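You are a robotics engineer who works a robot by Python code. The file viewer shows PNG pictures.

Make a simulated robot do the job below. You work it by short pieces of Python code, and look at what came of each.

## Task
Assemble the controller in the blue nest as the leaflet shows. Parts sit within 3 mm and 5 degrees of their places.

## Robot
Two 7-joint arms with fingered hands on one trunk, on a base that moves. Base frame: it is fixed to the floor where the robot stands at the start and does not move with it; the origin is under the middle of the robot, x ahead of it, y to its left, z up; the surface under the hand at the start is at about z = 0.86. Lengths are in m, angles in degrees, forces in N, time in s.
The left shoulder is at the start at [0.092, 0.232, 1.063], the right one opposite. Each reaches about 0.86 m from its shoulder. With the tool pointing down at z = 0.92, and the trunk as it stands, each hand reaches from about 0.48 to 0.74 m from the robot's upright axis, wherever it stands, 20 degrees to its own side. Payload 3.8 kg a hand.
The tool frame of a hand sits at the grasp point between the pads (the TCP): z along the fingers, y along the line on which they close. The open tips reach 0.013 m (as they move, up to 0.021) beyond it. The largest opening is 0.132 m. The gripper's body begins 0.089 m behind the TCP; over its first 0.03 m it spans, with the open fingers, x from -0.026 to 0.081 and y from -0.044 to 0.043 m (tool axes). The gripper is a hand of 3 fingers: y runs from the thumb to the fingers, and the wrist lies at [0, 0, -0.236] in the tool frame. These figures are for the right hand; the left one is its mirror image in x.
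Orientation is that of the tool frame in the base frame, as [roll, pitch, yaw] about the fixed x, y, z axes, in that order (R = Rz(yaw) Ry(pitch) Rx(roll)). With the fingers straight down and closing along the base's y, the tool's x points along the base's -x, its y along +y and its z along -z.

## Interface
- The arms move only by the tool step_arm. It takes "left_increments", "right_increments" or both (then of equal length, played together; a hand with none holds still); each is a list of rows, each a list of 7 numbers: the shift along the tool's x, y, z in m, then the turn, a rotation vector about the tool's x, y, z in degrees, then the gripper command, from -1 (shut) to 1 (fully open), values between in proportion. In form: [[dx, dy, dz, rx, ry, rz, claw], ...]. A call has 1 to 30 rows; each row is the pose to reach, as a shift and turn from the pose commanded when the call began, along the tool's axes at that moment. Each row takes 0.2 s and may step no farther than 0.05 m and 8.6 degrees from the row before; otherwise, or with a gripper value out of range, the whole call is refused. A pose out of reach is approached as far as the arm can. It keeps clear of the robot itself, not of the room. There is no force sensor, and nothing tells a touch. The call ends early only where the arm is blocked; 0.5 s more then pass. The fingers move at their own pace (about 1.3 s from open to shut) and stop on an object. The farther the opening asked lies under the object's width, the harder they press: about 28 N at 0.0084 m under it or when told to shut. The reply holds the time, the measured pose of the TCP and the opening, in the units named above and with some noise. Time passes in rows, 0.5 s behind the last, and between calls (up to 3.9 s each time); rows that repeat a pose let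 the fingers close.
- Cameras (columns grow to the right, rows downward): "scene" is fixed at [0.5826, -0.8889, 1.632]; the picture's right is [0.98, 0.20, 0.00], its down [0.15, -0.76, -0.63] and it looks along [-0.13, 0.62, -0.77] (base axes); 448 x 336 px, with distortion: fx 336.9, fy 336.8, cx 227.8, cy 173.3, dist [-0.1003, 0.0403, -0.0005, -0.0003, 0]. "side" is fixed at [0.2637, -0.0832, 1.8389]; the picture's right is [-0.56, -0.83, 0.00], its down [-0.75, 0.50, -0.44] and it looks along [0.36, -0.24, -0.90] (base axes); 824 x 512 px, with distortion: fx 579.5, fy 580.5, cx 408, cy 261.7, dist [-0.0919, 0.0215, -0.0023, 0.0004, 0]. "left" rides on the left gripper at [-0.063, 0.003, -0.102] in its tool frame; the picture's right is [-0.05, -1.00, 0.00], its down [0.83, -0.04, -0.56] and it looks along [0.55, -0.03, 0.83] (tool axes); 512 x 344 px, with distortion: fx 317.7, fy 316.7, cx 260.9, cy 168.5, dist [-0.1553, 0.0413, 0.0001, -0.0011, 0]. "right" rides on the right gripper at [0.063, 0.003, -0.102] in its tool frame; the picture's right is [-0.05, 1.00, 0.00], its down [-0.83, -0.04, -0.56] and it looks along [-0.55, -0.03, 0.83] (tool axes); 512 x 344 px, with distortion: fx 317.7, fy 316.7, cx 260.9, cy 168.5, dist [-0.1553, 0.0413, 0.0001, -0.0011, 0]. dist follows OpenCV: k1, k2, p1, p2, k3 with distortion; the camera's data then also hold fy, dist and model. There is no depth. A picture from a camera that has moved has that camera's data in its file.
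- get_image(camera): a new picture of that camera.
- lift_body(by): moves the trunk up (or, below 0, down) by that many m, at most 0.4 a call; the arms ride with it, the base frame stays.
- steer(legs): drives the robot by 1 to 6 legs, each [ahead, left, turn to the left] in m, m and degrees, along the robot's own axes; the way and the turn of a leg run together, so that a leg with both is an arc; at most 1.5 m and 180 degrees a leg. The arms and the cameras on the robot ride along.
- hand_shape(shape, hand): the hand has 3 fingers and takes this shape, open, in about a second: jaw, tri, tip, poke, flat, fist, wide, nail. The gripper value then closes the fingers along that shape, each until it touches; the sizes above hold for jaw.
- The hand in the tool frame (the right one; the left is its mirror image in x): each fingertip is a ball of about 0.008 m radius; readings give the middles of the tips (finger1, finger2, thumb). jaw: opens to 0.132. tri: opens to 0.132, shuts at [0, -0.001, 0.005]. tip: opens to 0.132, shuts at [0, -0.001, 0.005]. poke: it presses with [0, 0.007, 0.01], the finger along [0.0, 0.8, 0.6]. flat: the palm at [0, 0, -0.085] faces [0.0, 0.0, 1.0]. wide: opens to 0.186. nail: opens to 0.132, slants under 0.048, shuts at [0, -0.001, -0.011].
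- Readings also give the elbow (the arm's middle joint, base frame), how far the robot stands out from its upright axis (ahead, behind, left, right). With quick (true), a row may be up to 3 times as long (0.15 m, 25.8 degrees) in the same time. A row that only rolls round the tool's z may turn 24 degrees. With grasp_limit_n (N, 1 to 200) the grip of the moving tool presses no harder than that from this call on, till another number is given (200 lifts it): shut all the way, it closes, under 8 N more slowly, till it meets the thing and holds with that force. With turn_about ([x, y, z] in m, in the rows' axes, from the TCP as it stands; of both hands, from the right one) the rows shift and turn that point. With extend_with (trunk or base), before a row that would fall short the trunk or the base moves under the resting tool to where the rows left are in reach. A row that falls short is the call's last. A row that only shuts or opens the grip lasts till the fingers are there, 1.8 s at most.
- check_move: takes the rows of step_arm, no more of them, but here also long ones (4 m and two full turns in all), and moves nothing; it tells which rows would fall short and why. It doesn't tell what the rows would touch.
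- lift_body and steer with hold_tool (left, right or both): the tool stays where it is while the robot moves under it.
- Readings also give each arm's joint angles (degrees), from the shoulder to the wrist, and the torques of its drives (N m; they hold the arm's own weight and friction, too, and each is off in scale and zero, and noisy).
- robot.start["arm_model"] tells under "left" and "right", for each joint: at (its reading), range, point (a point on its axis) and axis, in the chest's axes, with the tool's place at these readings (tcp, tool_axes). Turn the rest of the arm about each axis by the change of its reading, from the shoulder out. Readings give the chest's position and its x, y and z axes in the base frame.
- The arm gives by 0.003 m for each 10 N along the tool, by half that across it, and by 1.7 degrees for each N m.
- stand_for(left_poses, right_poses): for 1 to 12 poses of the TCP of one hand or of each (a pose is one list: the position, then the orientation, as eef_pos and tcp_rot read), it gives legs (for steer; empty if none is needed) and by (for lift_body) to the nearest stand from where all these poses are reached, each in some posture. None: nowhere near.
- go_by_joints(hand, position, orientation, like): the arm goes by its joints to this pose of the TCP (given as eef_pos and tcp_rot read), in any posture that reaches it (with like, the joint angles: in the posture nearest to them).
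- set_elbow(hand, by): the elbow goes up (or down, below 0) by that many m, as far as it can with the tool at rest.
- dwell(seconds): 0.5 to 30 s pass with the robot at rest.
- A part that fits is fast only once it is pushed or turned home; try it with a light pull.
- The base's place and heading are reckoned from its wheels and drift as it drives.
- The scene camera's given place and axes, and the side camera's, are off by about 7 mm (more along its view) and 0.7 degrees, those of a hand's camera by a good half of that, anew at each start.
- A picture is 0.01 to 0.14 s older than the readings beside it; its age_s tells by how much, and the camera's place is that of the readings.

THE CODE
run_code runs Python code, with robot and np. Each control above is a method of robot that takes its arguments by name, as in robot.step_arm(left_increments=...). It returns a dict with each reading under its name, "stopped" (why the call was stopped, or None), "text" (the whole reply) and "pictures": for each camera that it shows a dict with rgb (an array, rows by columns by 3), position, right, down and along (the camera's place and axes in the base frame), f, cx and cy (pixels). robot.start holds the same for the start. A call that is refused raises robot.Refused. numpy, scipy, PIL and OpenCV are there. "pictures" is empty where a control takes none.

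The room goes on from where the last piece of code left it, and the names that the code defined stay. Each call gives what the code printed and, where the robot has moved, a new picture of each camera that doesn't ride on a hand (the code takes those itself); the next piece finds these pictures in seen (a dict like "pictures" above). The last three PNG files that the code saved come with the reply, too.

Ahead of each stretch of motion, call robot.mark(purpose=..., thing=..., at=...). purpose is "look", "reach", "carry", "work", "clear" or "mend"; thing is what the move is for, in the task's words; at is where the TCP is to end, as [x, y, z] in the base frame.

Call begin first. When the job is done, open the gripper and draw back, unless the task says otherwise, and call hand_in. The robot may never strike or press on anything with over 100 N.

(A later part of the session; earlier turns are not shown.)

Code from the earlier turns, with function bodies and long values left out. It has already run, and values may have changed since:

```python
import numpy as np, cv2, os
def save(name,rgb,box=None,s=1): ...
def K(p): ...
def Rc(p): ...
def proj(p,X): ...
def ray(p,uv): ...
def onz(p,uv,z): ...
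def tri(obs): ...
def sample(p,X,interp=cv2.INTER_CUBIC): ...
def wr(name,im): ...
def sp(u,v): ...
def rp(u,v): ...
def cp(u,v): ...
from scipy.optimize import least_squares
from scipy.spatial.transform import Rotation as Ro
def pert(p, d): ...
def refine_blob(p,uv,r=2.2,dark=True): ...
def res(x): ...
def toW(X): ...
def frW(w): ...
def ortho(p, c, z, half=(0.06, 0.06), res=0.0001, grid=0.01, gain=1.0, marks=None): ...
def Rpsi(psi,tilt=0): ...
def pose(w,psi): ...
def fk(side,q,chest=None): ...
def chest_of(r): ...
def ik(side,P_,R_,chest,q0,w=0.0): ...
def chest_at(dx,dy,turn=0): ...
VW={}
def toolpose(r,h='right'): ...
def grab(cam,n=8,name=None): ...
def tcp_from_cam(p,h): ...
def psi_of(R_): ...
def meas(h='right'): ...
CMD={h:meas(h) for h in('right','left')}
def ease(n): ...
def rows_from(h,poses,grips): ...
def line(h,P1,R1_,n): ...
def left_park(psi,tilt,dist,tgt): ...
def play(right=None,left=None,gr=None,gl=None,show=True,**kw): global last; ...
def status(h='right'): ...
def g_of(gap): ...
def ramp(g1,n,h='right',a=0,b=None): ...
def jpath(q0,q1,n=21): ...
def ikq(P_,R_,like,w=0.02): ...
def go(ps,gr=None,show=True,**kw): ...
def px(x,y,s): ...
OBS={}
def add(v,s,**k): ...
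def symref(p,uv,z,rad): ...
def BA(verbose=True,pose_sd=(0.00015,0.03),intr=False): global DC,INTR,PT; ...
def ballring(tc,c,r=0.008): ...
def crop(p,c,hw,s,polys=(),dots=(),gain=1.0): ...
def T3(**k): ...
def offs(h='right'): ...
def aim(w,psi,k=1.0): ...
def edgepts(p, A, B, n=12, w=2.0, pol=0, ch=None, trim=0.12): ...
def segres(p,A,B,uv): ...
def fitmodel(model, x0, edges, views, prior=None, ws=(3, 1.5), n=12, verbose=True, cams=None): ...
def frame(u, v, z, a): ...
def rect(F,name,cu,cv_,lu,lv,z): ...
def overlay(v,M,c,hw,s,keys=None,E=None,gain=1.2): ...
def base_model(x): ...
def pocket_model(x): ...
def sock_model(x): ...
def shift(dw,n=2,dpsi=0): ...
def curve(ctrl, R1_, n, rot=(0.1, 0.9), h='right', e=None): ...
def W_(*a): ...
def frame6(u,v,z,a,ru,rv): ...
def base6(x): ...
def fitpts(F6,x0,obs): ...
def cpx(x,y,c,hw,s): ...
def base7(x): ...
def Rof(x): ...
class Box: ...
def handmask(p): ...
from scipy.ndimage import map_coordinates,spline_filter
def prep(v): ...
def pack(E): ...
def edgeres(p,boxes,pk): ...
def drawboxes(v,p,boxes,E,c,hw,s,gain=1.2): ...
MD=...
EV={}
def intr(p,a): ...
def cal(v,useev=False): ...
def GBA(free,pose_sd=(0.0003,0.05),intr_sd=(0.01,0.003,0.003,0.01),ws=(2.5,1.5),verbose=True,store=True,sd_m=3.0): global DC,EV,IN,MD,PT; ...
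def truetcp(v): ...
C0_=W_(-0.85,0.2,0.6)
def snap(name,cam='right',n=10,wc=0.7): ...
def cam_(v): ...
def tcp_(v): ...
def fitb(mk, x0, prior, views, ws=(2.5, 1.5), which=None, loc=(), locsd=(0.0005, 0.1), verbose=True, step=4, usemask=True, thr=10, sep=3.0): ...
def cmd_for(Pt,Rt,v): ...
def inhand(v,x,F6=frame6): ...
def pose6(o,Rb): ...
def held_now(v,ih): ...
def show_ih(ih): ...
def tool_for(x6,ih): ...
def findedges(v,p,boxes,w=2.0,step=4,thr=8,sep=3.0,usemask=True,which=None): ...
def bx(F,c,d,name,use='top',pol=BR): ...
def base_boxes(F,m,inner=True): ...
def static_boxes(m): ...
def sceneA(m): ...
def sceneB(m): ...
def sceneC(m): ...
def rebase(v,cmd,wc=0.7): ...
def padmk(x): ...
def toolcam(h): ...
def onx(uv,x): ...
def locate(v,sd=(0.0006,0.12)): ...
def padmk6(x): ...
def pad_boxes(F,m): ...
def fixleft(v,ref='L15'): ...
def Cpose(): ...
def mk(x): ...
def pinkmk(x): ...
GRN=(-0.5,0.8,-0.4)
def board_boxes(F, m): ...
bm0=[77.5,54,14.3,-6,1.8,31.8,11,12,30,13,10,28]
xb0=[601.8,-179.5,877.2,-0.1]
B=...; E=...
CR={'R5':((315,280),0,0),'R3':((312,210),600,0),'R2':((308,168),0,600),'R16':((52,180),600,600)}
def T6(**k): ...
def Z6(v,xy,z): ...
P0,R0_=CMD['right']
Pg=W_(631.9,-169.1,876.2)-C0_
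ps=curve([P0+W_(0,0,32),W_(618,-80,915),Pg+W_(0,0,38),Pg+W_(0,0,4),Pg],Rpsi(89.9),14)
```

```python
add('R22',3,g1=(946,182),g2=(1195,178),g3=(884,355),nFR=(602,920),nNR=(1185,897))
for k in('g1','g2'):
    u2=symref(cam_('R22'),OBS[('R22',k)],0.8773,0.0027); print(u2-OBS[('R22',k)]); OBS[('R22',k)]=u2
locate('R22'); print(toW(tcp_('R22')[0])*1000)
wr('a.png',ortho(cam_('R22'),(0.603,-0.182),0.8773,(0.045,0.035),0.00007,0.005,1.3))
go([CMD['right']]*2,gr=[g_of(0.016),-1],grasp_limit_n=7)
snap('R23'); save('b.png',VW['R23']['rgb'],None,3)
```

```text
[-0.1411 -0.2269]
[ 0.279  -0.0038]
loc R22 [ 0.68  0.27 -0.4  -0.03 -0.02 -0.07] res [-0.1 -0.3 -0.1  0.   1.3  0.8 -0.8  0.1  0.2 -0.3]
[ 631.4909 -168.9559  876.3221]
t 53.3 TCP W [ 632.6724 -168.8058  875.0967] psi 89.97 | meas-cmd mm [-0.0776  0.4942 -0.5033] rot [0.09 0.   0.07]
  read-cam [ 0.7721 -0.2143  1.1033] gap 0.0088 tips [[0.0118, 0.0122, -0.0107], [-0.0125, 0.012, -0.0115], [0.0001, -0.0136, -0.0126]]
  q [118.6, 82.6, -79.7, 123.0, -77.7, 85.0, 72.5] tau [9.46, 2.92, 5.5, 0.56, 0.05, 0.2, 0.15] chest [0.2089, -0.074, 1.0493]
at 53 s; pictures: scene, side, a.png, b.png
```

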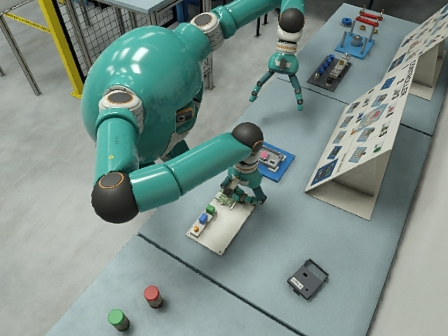

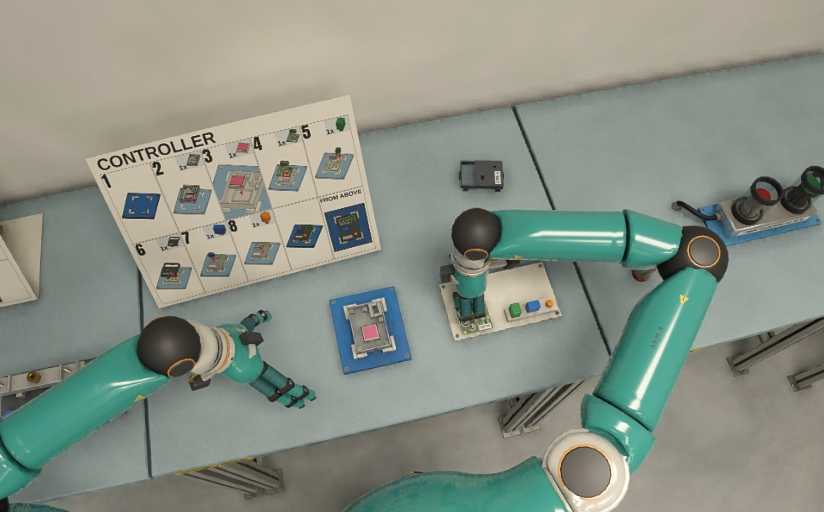

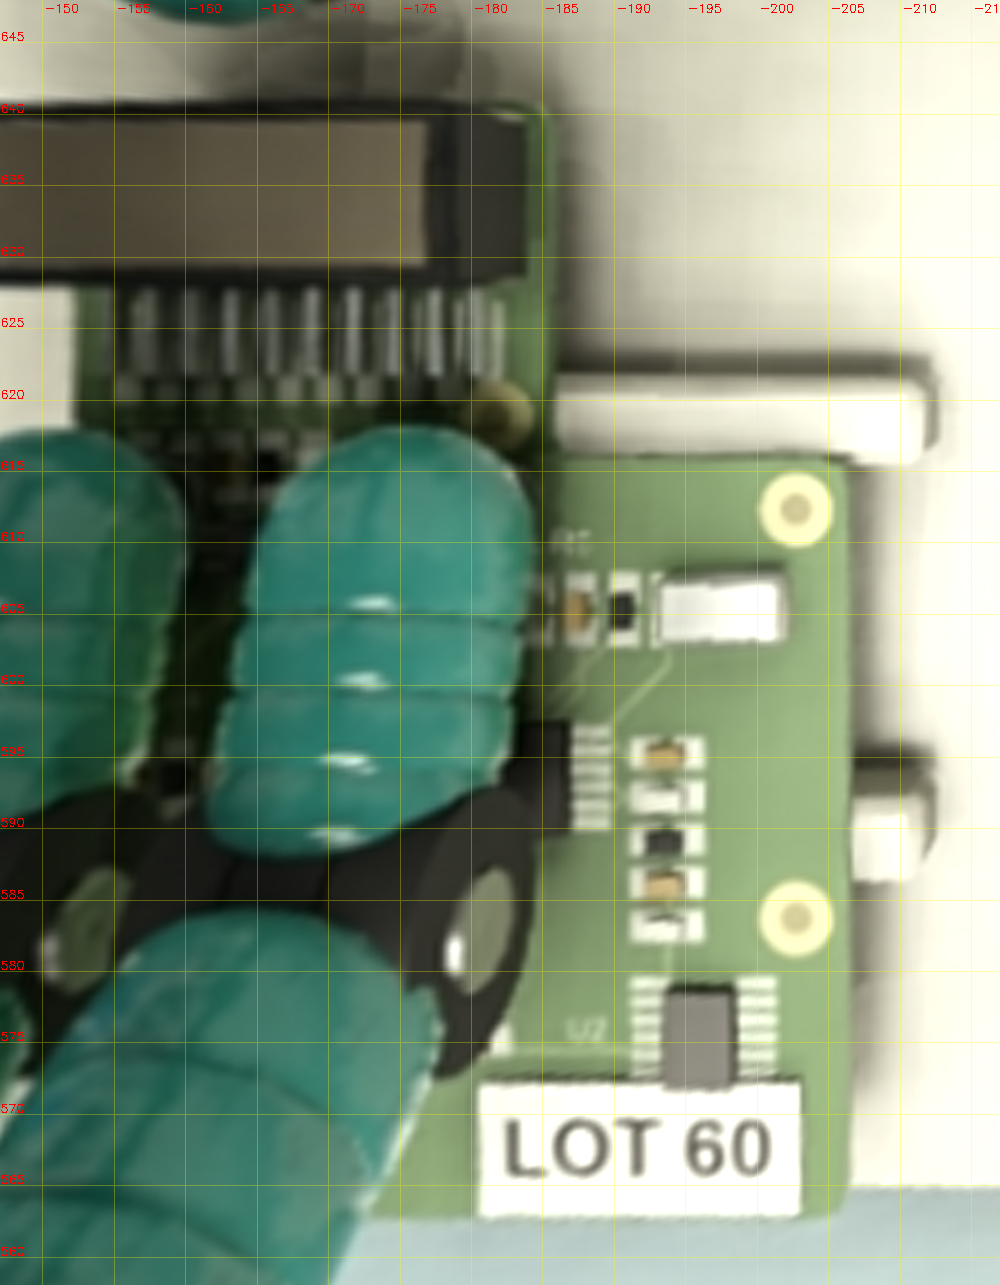

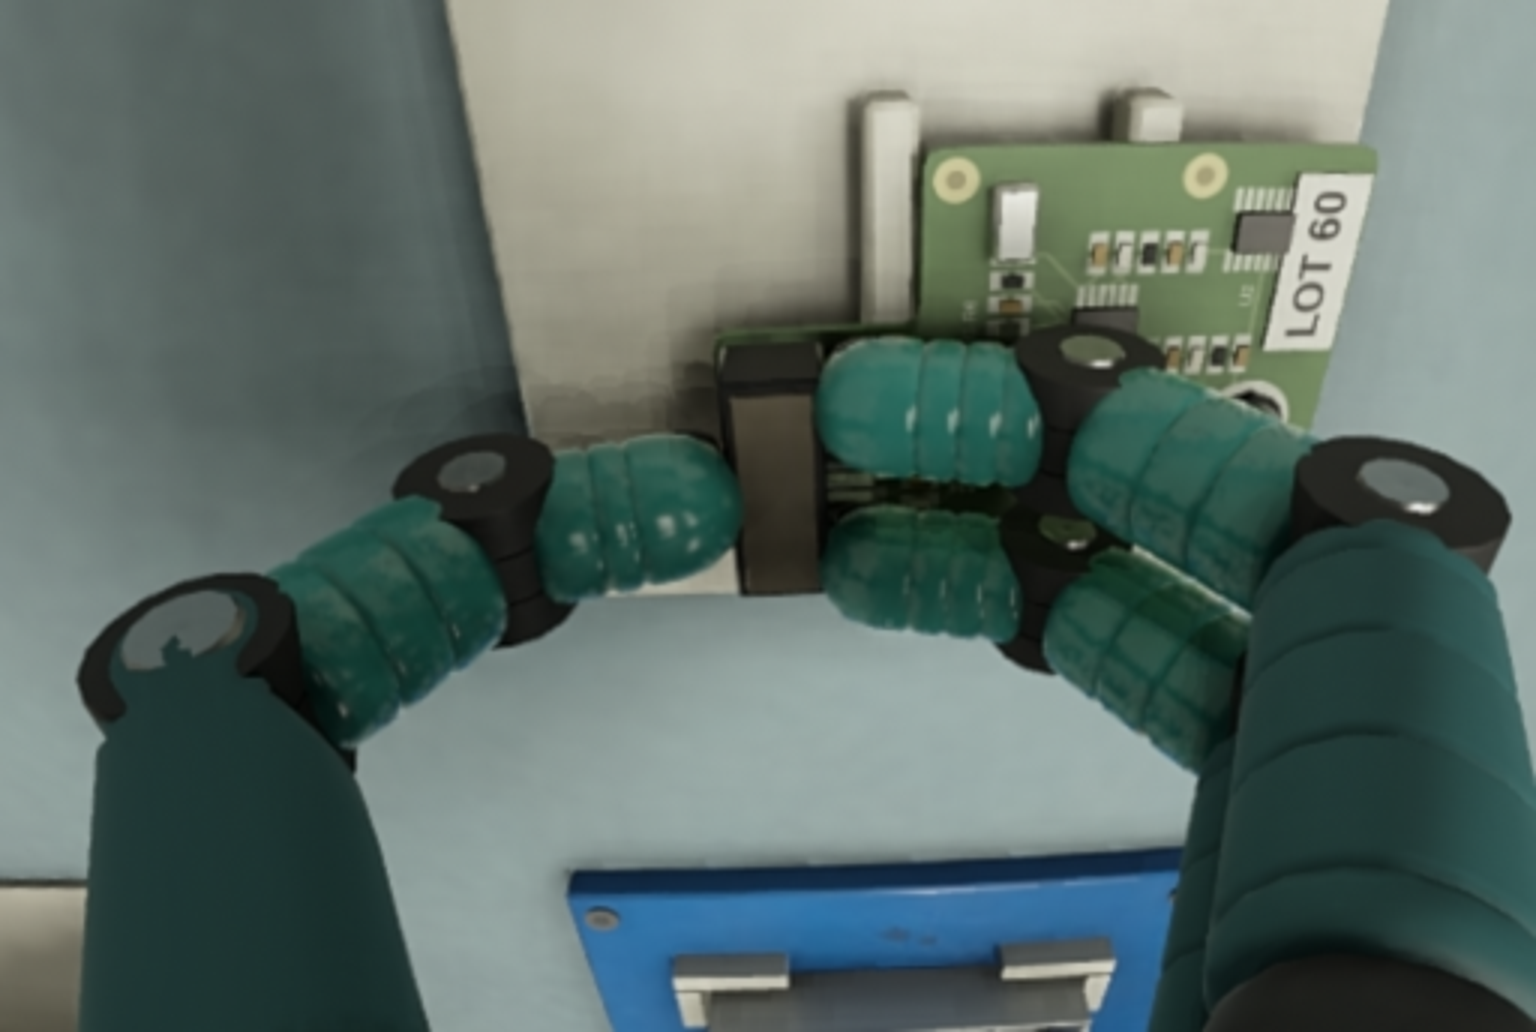

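```python
robot.mark(purpose='carry',thing='circuit board',at=[float(a) for a in W_(644.6,14,881)])
P0,R0_=CMD['right']
go([(P0+W_(0,0,dz),R0_) for dz in(2.5,8,15)])
snap('R24'); snap('L24','left'); fixleft('L24')
XB0=np.array([601.7,-179.25,877.3,0,0,0])
def hp(v):
    g=np.log(np.asarray(VW[v]['rgb'],np.float64)+15); return cv2.GaussianBlur(g,(0,0),0.7)-cv2.GaussianBlur(g,(0,0),3)
def loc2w(x,Lp):
    Rm=Ro.from_euler('xyz',[x[4],x[5],x[3]],degrees=True).as_matrix(); return frW((np.array(x[:3])+Lp@Rm.T)/1000)
def sampl(im,uv): return np.stack([map_coordinates(im[...,c],[uv[:,1],uv[:,0]],order=1,mode='nearest') for c in range(3)],-1)
def grid(u0,u1,v0,v1,z,st=0.4):
    a,b=np.meshgrid(np.arange(u0,u1,st),np.arange(v0,v1,st)); return np.c_[a.ravel(),b.ravel(),np.full(a.size,z)]
LB=np.vstack([grid(-37.5,13.5,-26.3,-9,0),grid(-37.5,-25,-9,-2,0)])
TB=sampl(hp('R22'),proj(cam_('R22'),loc2w(XB0,LB)))
def conn_boxes(F): return [bx(F,(32.2,10.1,11.4),(9.2,28.4,0.2),'tan','top',(.6,.3,0))]
def photofit(v,x0,Lp,Tp,mk=None,prior=(2,2,2,2,3,3),views=()):
    im=hp(v); p=cam_(v); x0=np.array(x0,float); x=x0.copy()
    for sg_ in (2.0,0):
        i2=cv2.GaussianBlur(im,(0,0),sg_) if sg_ else im
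        PK={}
        if mk is not None and not sg_: PK={w:pack(findedges(w,cam_(w),mk(x),1.8,step=3,sep=0.1,usemask=False,thr=4)) for w in (v,)+tuple(views)}
        def f(y):
            s_=sampl(i2,proj(p,loc2w(y,Lp))); a=(s_*Tp).sum()/(s_*s_).sum()
            r=[((a*s_-Tp)/Tp.std()*0.45).ravel(),(y-x0)/np.array(prior)]
            r+=[edgeres(cam_(w),mk(y),PK[w])/0.6 for w in PK]
            return np.concatenate(r)
        s=least_squares(f,x,diff_step=None,x_scale=0.1,max_nfev=40,loss='soft_l1'); x=s.x
    s_=sampl(im,proj(p,loc2w(x,Lp))); print(v,'pose',x.round(2),'ncc %.2f'%((s_*Tp).sum()/np.sqrt((s_*s_).sum()*(Tp*Tp).sum())))
    return x
xc,E,B=fitb(lambda x:[bx(frame6(*XB0),x[:3],(x[3],x[4],0.2),'tan','top',(.6,.3,0))],[32.2,10.1,11.4,9.2,28.4],[.6,.6,.3,.6,.6],['R22','R2','R3','R5'],ws=(1.5,1.2),step=3,sep=0.1,usemask=False,thr=4)
def conn_boxes(F): return [bx(F,xc[:3],(xc[3],xc[4],0.2),'tan','top',(.6,.3,0))]
cm=lambda x:conn_boxes(frame6(*x))
EV['R23']=EV['R22']+np.r_[Rc(VW['R22'])@(VW['R22']['position']-VW['R23']['position']),0,0,0]
x22=photofit('R22',XB0,LB,TB,cm); x23=photofit('R23',XB0+[-1.3,0,0,0,0,0],LB,TB,cm); ihB=inhand('R23',x23)
x24=photofit('R24',held_now('R24',ihB),LB,TB,cm); ihB2=inhand('R24',x24); print(ihB[0]*1000,ihB2[0]*1000)
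save('a.png',VW['R24']['rgb'],None,3); wr('b.png',crop(VW['L24'],(215,222),(60,35),10)[::-1,::-1])
```

```text
t 54.3 TCP W [ 630.5118 -169.7172  890.7313] psi 89.97 | meas-cmd mm [-2.2382 -0.4172  0.1313] rot [ 0.2  -0.1   0.07]
  read-cam [2.5158 0.1088 0.3687] gap 0.0087 tips [[0.0121, 0.0106, -0.011], [-0.0115, 0.011, -0.0107], [0.0001, -0.0136, -0.0126]]
  q [119.9, 82.9, -78.5, 122.4, -75.9, 86.8, 72.2] tau [10.72, 2.98, 5.5, 0.5, 0.1, 0.18, 0.13] chest [0.2089, -0.074, 1.0493]
x [32.17 10.24 11.55  9.02 27.61] sd [0.04 0.08 0.11 0.08 0.11]
   R22 50 med 0.12 
   R2 10 med 0.21 
   R3 20 med 0.27 
   R5 14 med 0.40 
R22 pose [ 601.7  -179.25  877.31    0.     -0.01   -0.02] ncc 1.00
R23 pose [ 600.52 -179.39  877.1     0.16   -0.11   -0.29] ncc 0.98
R24 pose [ 600.85 -179.66  891.07    0.08    0.14   -1.34] ncc 0.97
[10.4507 31.0283 -0.8093] [10.3885 30.6309 -0.1027]
at 54 s; pictures: scene, side, a.png, b.png
```

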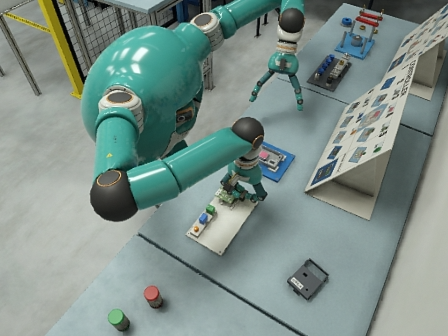

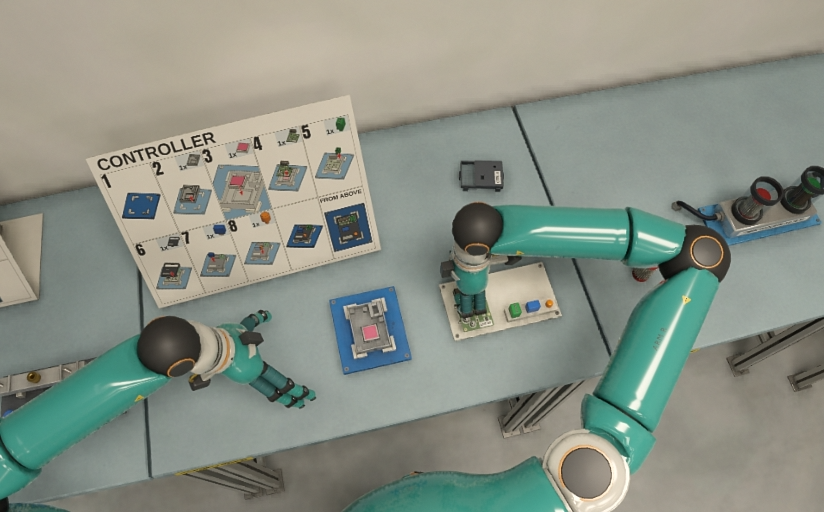

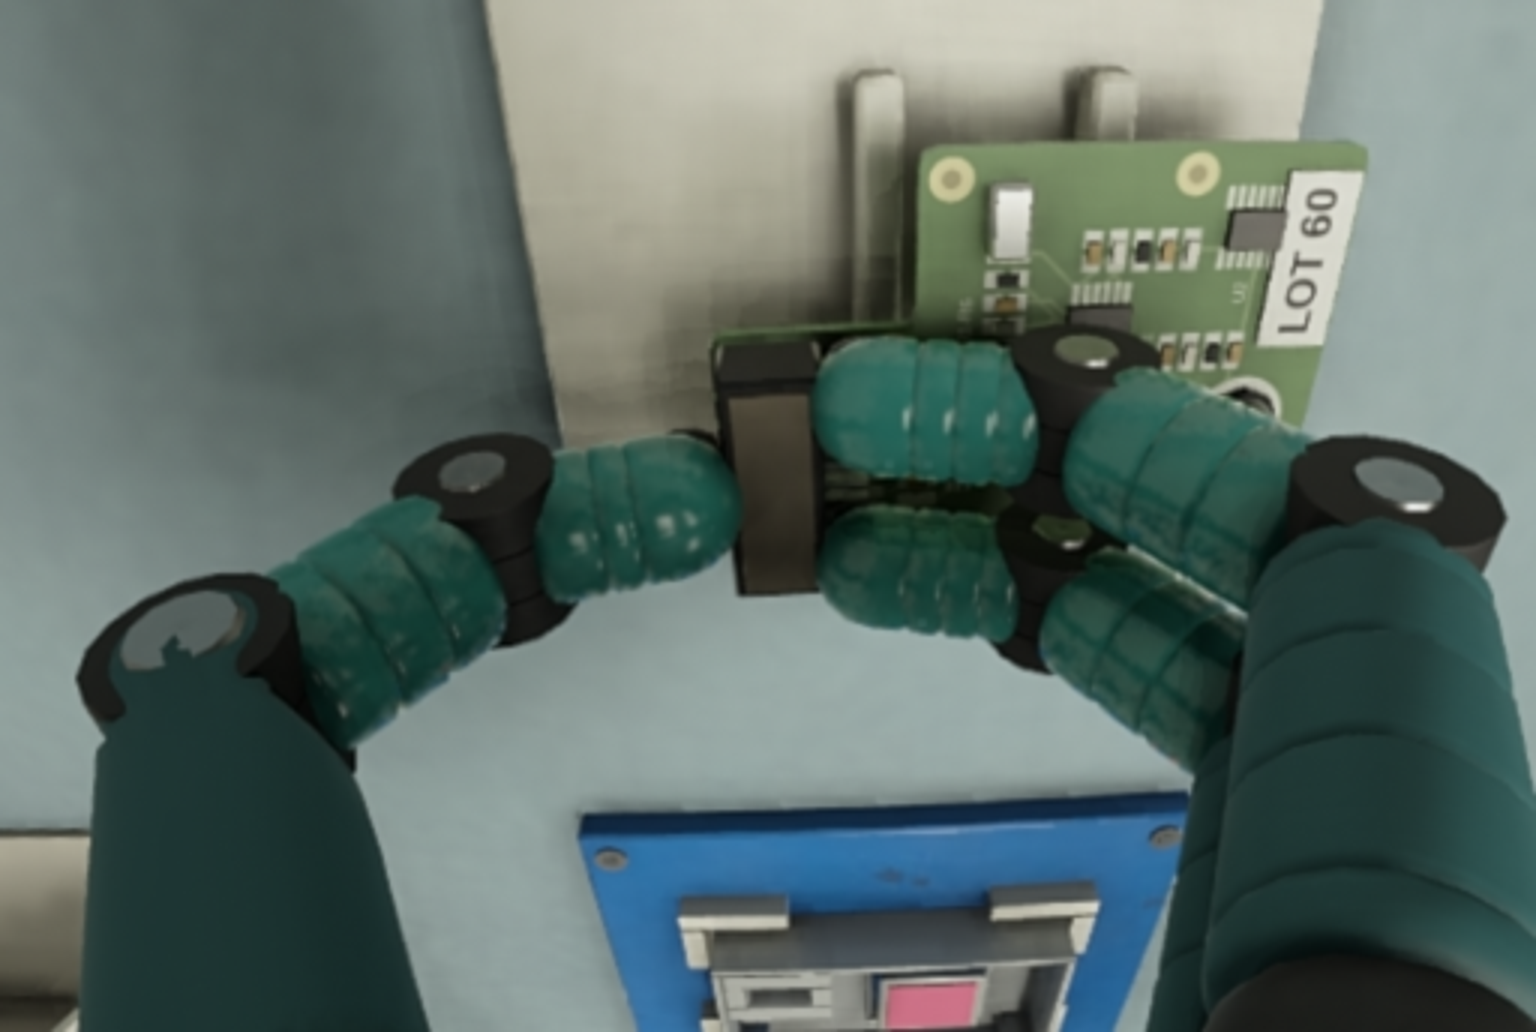

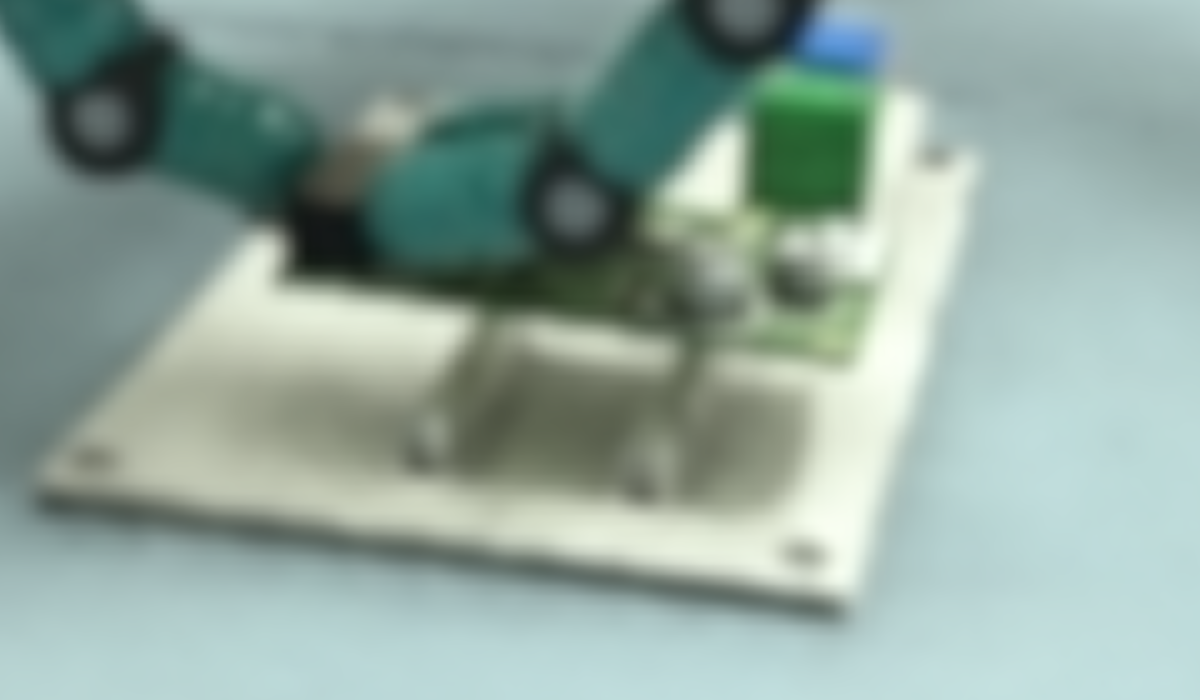

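```python
Pt,Rt=tool_for([613.3,4.0,884.7+8,-0.12,0,-1.2],ihB2); Pc=Pt-C0_; print(toW(Pc)*1000,psi_of(Rt),toW(Rt[:,2]))
Rt=Rpsi(psi_of(Rt))
go(curve([W_(634,-160,906),Pc+W_(0,-30,14),Pc+W_(0,0,12),Pc],Rt,11))
snap('R25'); snap('L25','left'); fixleft('L25')
def pcb_occ(x):
    F=frame6(*x); return [Box(F,(-12.3,0,-0.8),(53.3,54,1.6),'o','none'),Box(F,(26.7,10.5,-0.8),(24.7,33,1.6),'o','none'),Box(F,(32.2,10.1,5.7),(11,30,11.4),'o','none')]
def locate_base(vs,occ,free=True,ws=(2.2,1.3)):
    x,E,B=fitb(lambda x:static_boxes(MD)+base_boxes(frame(*x),MD)+occ,Cpose(),[0.4,0.4,0.03,0.4] if free else [1e-3]*4,list(vs),ws=ws,loc=tuple(vs),locsd=(0.0006,0.12),step=3,sep=2.5)
    return x,E,B
xC,E,B=locate_base(['R25','L25'],pcb_occ(held_now('R25',ihB2)))
x25=photofit('R25',held_now('R25',ihB2),LB,TB,cm); ihB3=inhand('R25',x25); print(ihB3[0]*1000)
B=static_boxes(MD)+base_boxes(frame(*xC),MD)+pcb_occ(x25)
wr('a.png',drawboxes('R25',cam_('R25'),B,E['R25'],(345,115),(160,110),4.5))
wr('b.png',np.vstack([drawboxes('L25',cam_('L25'),B,E['L25'],(256,160),(80,40),7,1.5)[::-1,::-1],crop(VW['L25'],(256,160),(80,40),7,gain=1.5)[::-1,::-1]]))
```

```text
[644.823   14.0634 891.9877] 89.76579444189011 [-0.0007  0.0011 -1.    ]
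t 57.0 TCP W [643.9334  14.6992 892.5299] psi 89.97 | meas-cmd mm [-0.8896  0.6358  0.5423] rot [ 0.11 -0.09  0.2 ]
  read-cam [ 1.0175 -1.0638  0.0701] gap 0.0087 tips [[0.0121, 0.0106, -0.011], [-0.0115, 0.011, -0.0107], [0.0001, -0.0136, -0.0126]]
  q [127.4, 50.3, -80.8, 103.8, -76.4, 86.9, 86.9] tau [14.04, 4.51, 5.83, 0.25, -0.04, 0.03, 0.15] chest [0.2074, -0.0748, 1.0489]
x [613.34   3.93 884.69  -0.12] sd [0.06 0.06 0.03 0.09]
   R25 488 med 0.13 [ 0.21  0.02 -0.39  0.05 -0.03 -0.01]
   L25 159 med 0.22 [-0.09  0.19  0.   -0.01  0.03  0.04]
R25 pose [613.17   3.81 892.64   0.1   -0.06  -1.47] ncc 0.96
[10.324  30.6343  0.1308]
at 57 s; pictures: scene, side, a.png, b.png
```

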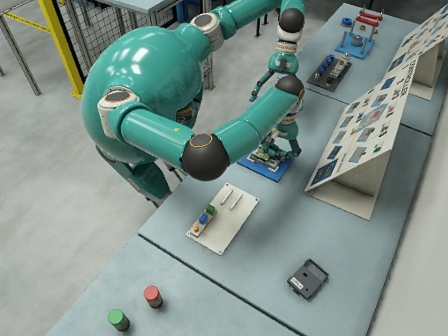

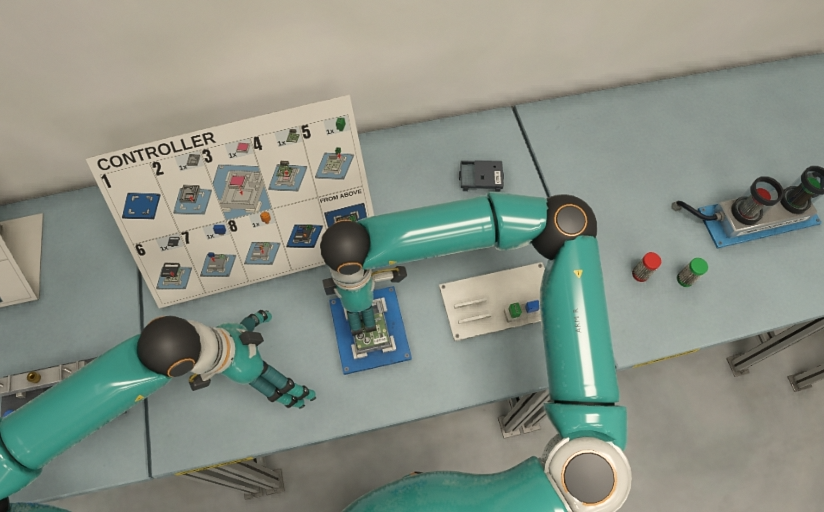

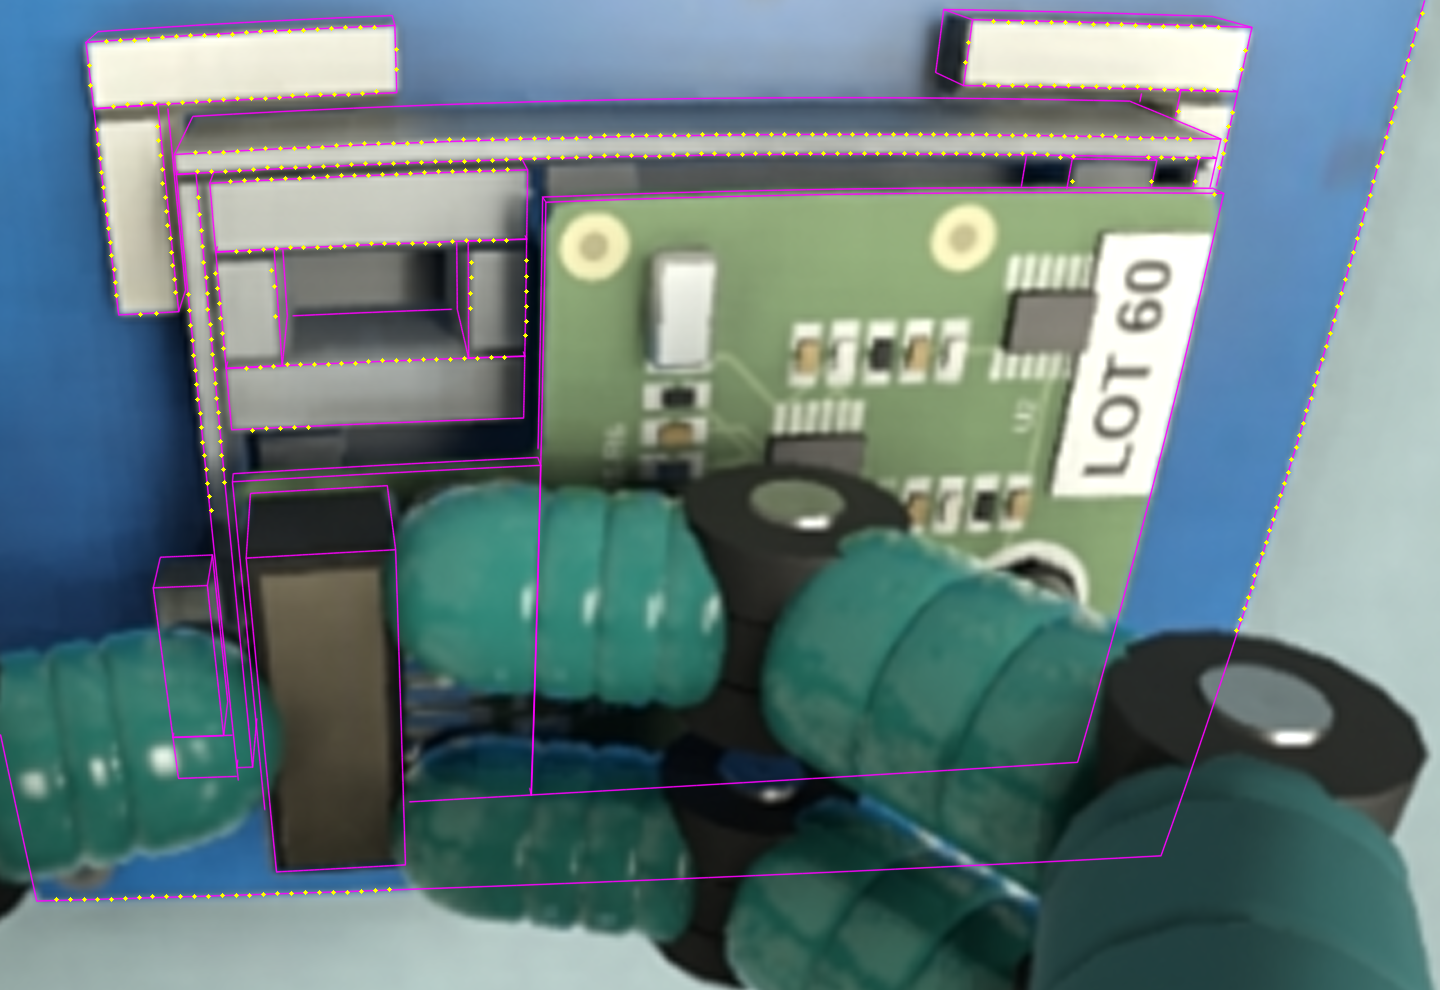

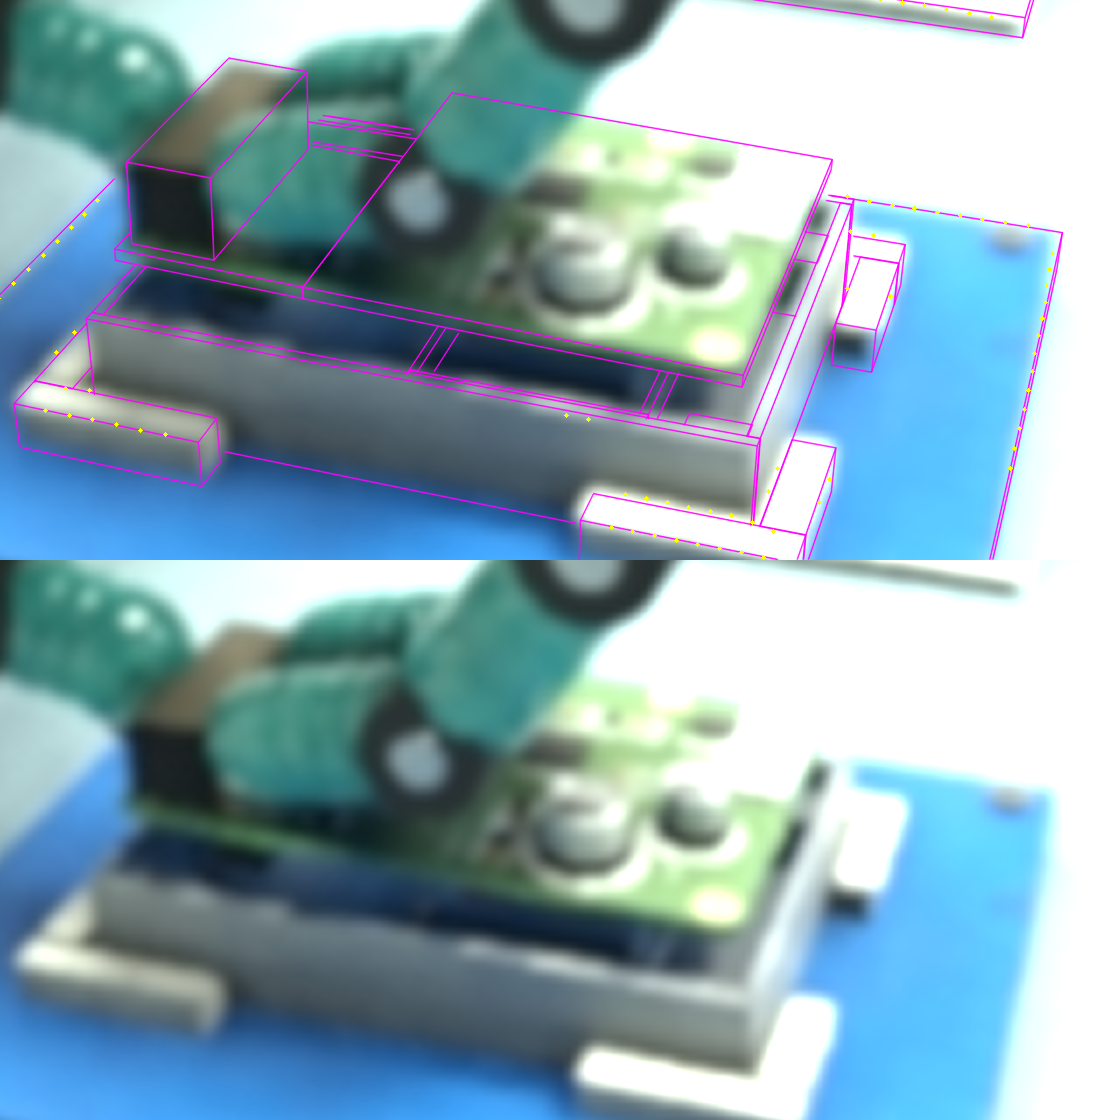

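```python
def shift_about(dw,dpsi,pivot,n):
    P0,R0_=CMD['right']; Rz=Ro.from_euler('z',dpsi,degrees=True).as_matrix()
    return line('right',pivot+Rz@(P0-pivot)+W_(*dw),Rz@R0_,n)
go(shift_about((0.05,0.15,-8.6),-0.2,W_(613.3,4,890),5))
def board_check(n,ih,wc=0.7):
    snap('R'+n,wc=wc); snap('L'+n,'left'); fixleft('L'+n)
    xC,E,B=locate_base(['R'+n,'L'+n],pcb_occ(held_now('R'+n,ih)))
    x=photofit('R'+n,held_now('R'+n,ih),LB,TB,cm); ih_=inhand('R'+n,x); print('in hand',ih_[0]*1000,'TCP',toW(tcp_('R'+n)[0])*1000,'cmd',toW(CMD['right'][0]+C0_)*1000)
    wr('a.png',crop(VW['R'+n],(345,115),(160,110),4.5,gain=1.2))
    wr('b.png',crop(VW['L'+n],(256,160),(80,40),8,gain=1.3)[::-1,::-1])
    return xC,x,ih_
xC,x26,ihB4=board_check('26',ihB3)
```

```text
t 58.3 TCP W [645.0732  14.5328 883.7909] psi 89.49 | meas-cmd mm [0.1653 0.4296 0.4033] rot [ 0.17 -0.14 -0.08]
  read-cam [ 0.8612 -0.9484 -2.2909] gap 0.0087 tips [[0.0121, 0.0106, -0.011], [-0.0115, 0.011, -0.0107], [0.0001, -0.0136, -0.0126]]
  q [126.6, 50.1, -81.2, 104.0, -77.3, 86.1, 87.6] tau [13.81, 3.53, 5.68, 0.33, 0.02, 0.17, 0.12] chest [0.2075, -0.0748, 1.0489]
x [613.36   3.95 884.7   -0.14] sd [0.05 0.05 0.04 0.09]
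   R26 574 med 0.15 [ 0.25  0.34 -0.08  0.13 -0.07 -0.05]
   L26 154 med 0.23 [-0.01  0.01  0.08 -0.02  0.02  0.04]
R26 pose [613.61   4.3  883.92  -0.37  -0.14  -1.67] ncc 0.95
in hand [10.3661 30.5621  0.0047] TCP [644.2681  14.3895 884.0486] cmd [644.0579  14.3033 883.9877]
at 58 s; pictures: scene, side, a.png, b.png
```

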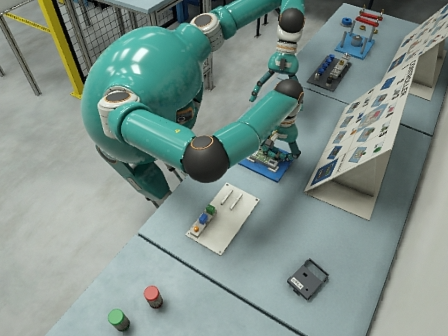

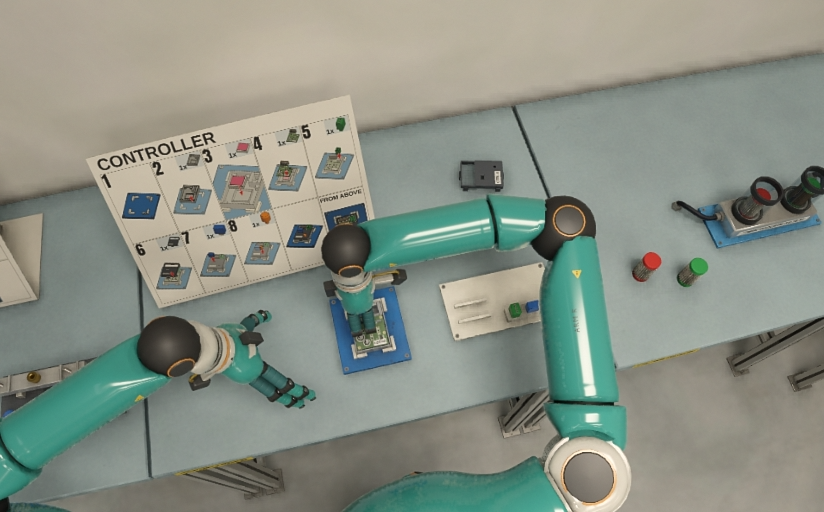

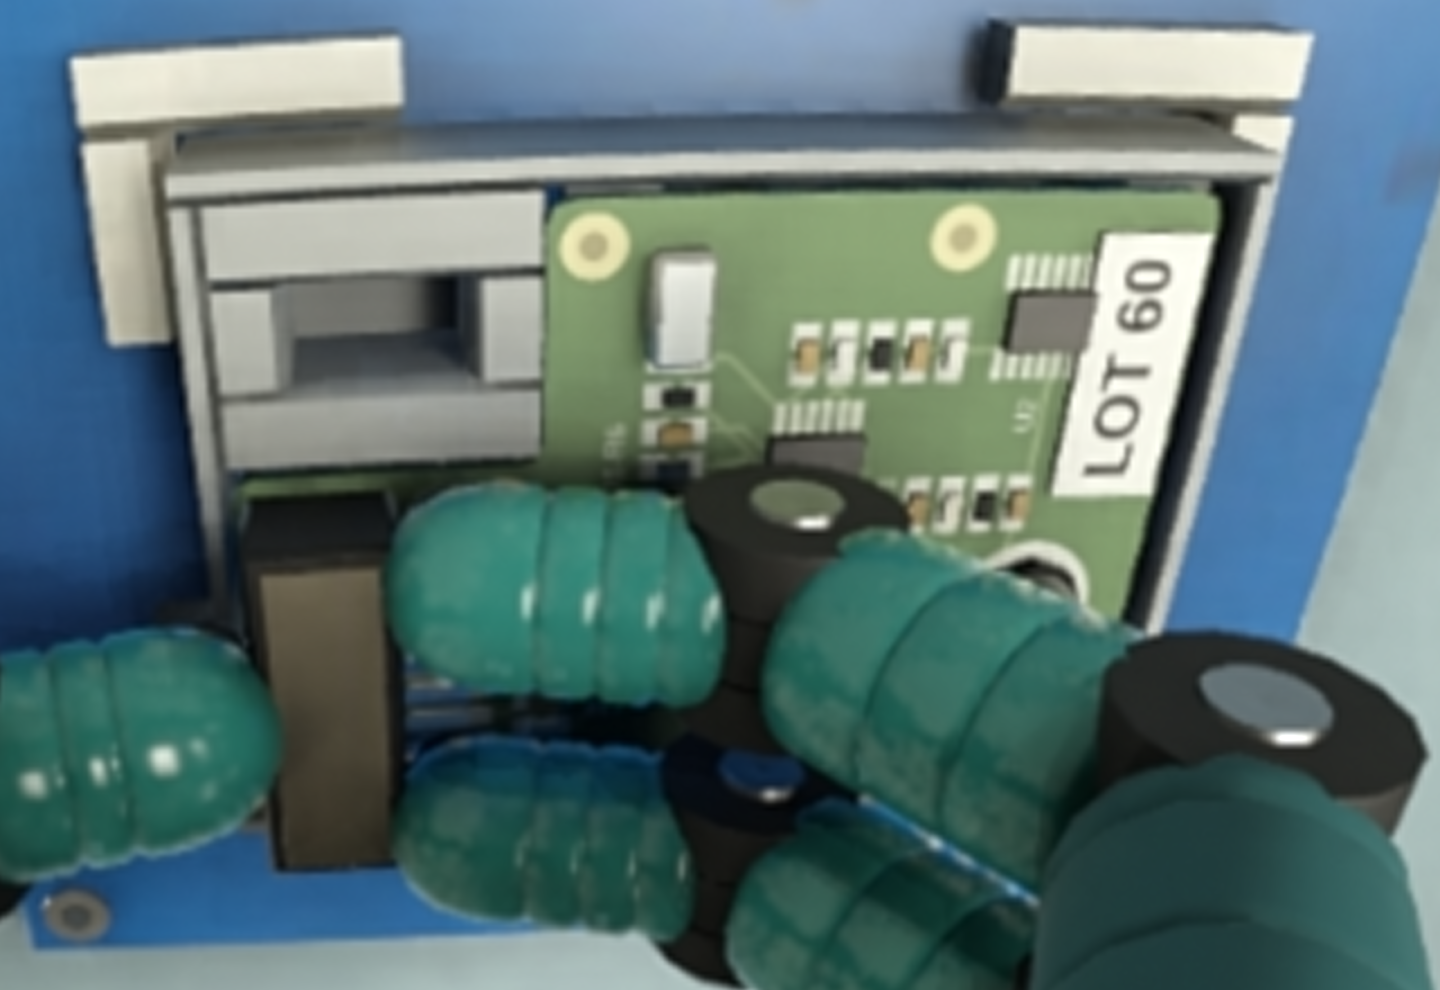

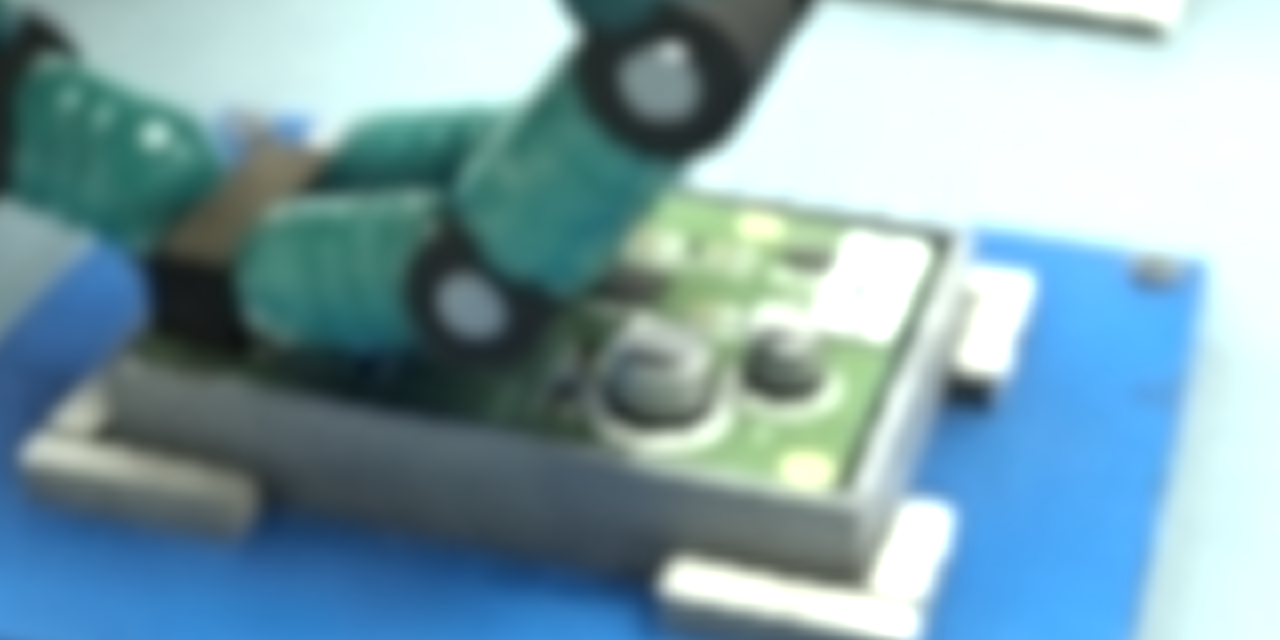

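```python
go(shift((-0.2,-0.25,-4.6),3,0.1))
xC,x27,ihB5=board_check('27',ihB4,0.4)
```

```text
t 59.2 TCP W [644.301   14.6591 880.2942] psi 89.46 | meas-cmd mm [-0.407   0.8059  1.5065] rot [ 0.17 -0.14 -0.2 ]
  read-cam [ 2.2153 -0.6371 -0.0942] gap 0.009 tips [[0.0117, 0.0109, -0.0124], [-0.0115, 0.011, -0.0107], [0.0001, -0.0136, -0.0126]]
  q [126.3, 50.0, -81.4, 104.1, -77.7, 85.8, 87.6] tau [12.87, 2.74, 4.95, 0.82, 0.09, 0.07, 0.14] chest [0.2073, -0.0748, 1.049]
x [613.36   3.97 884.7   -0.11] sd [0.05 0.05 0.03 0.09]
   R27 531 med 0.15 [-0.17  0.54 -0.49  0.03 -0.01 -0.04]
   L27 151 med 0.24 [-0.06  0.08 -0.03 -0.02  0.01  0.03]
R27 pose [613.44   4.29 882.36  -0.38  -0.1   -0.1 ] ncc 0.96
in hand [10.5219 30.7849 -1.8641] TCP [644.3253  14.5359 880.6091] cmd [643.8579  14.0533 879.3877]
at 59 s; pictures: scene, side, a.png, b.png
```

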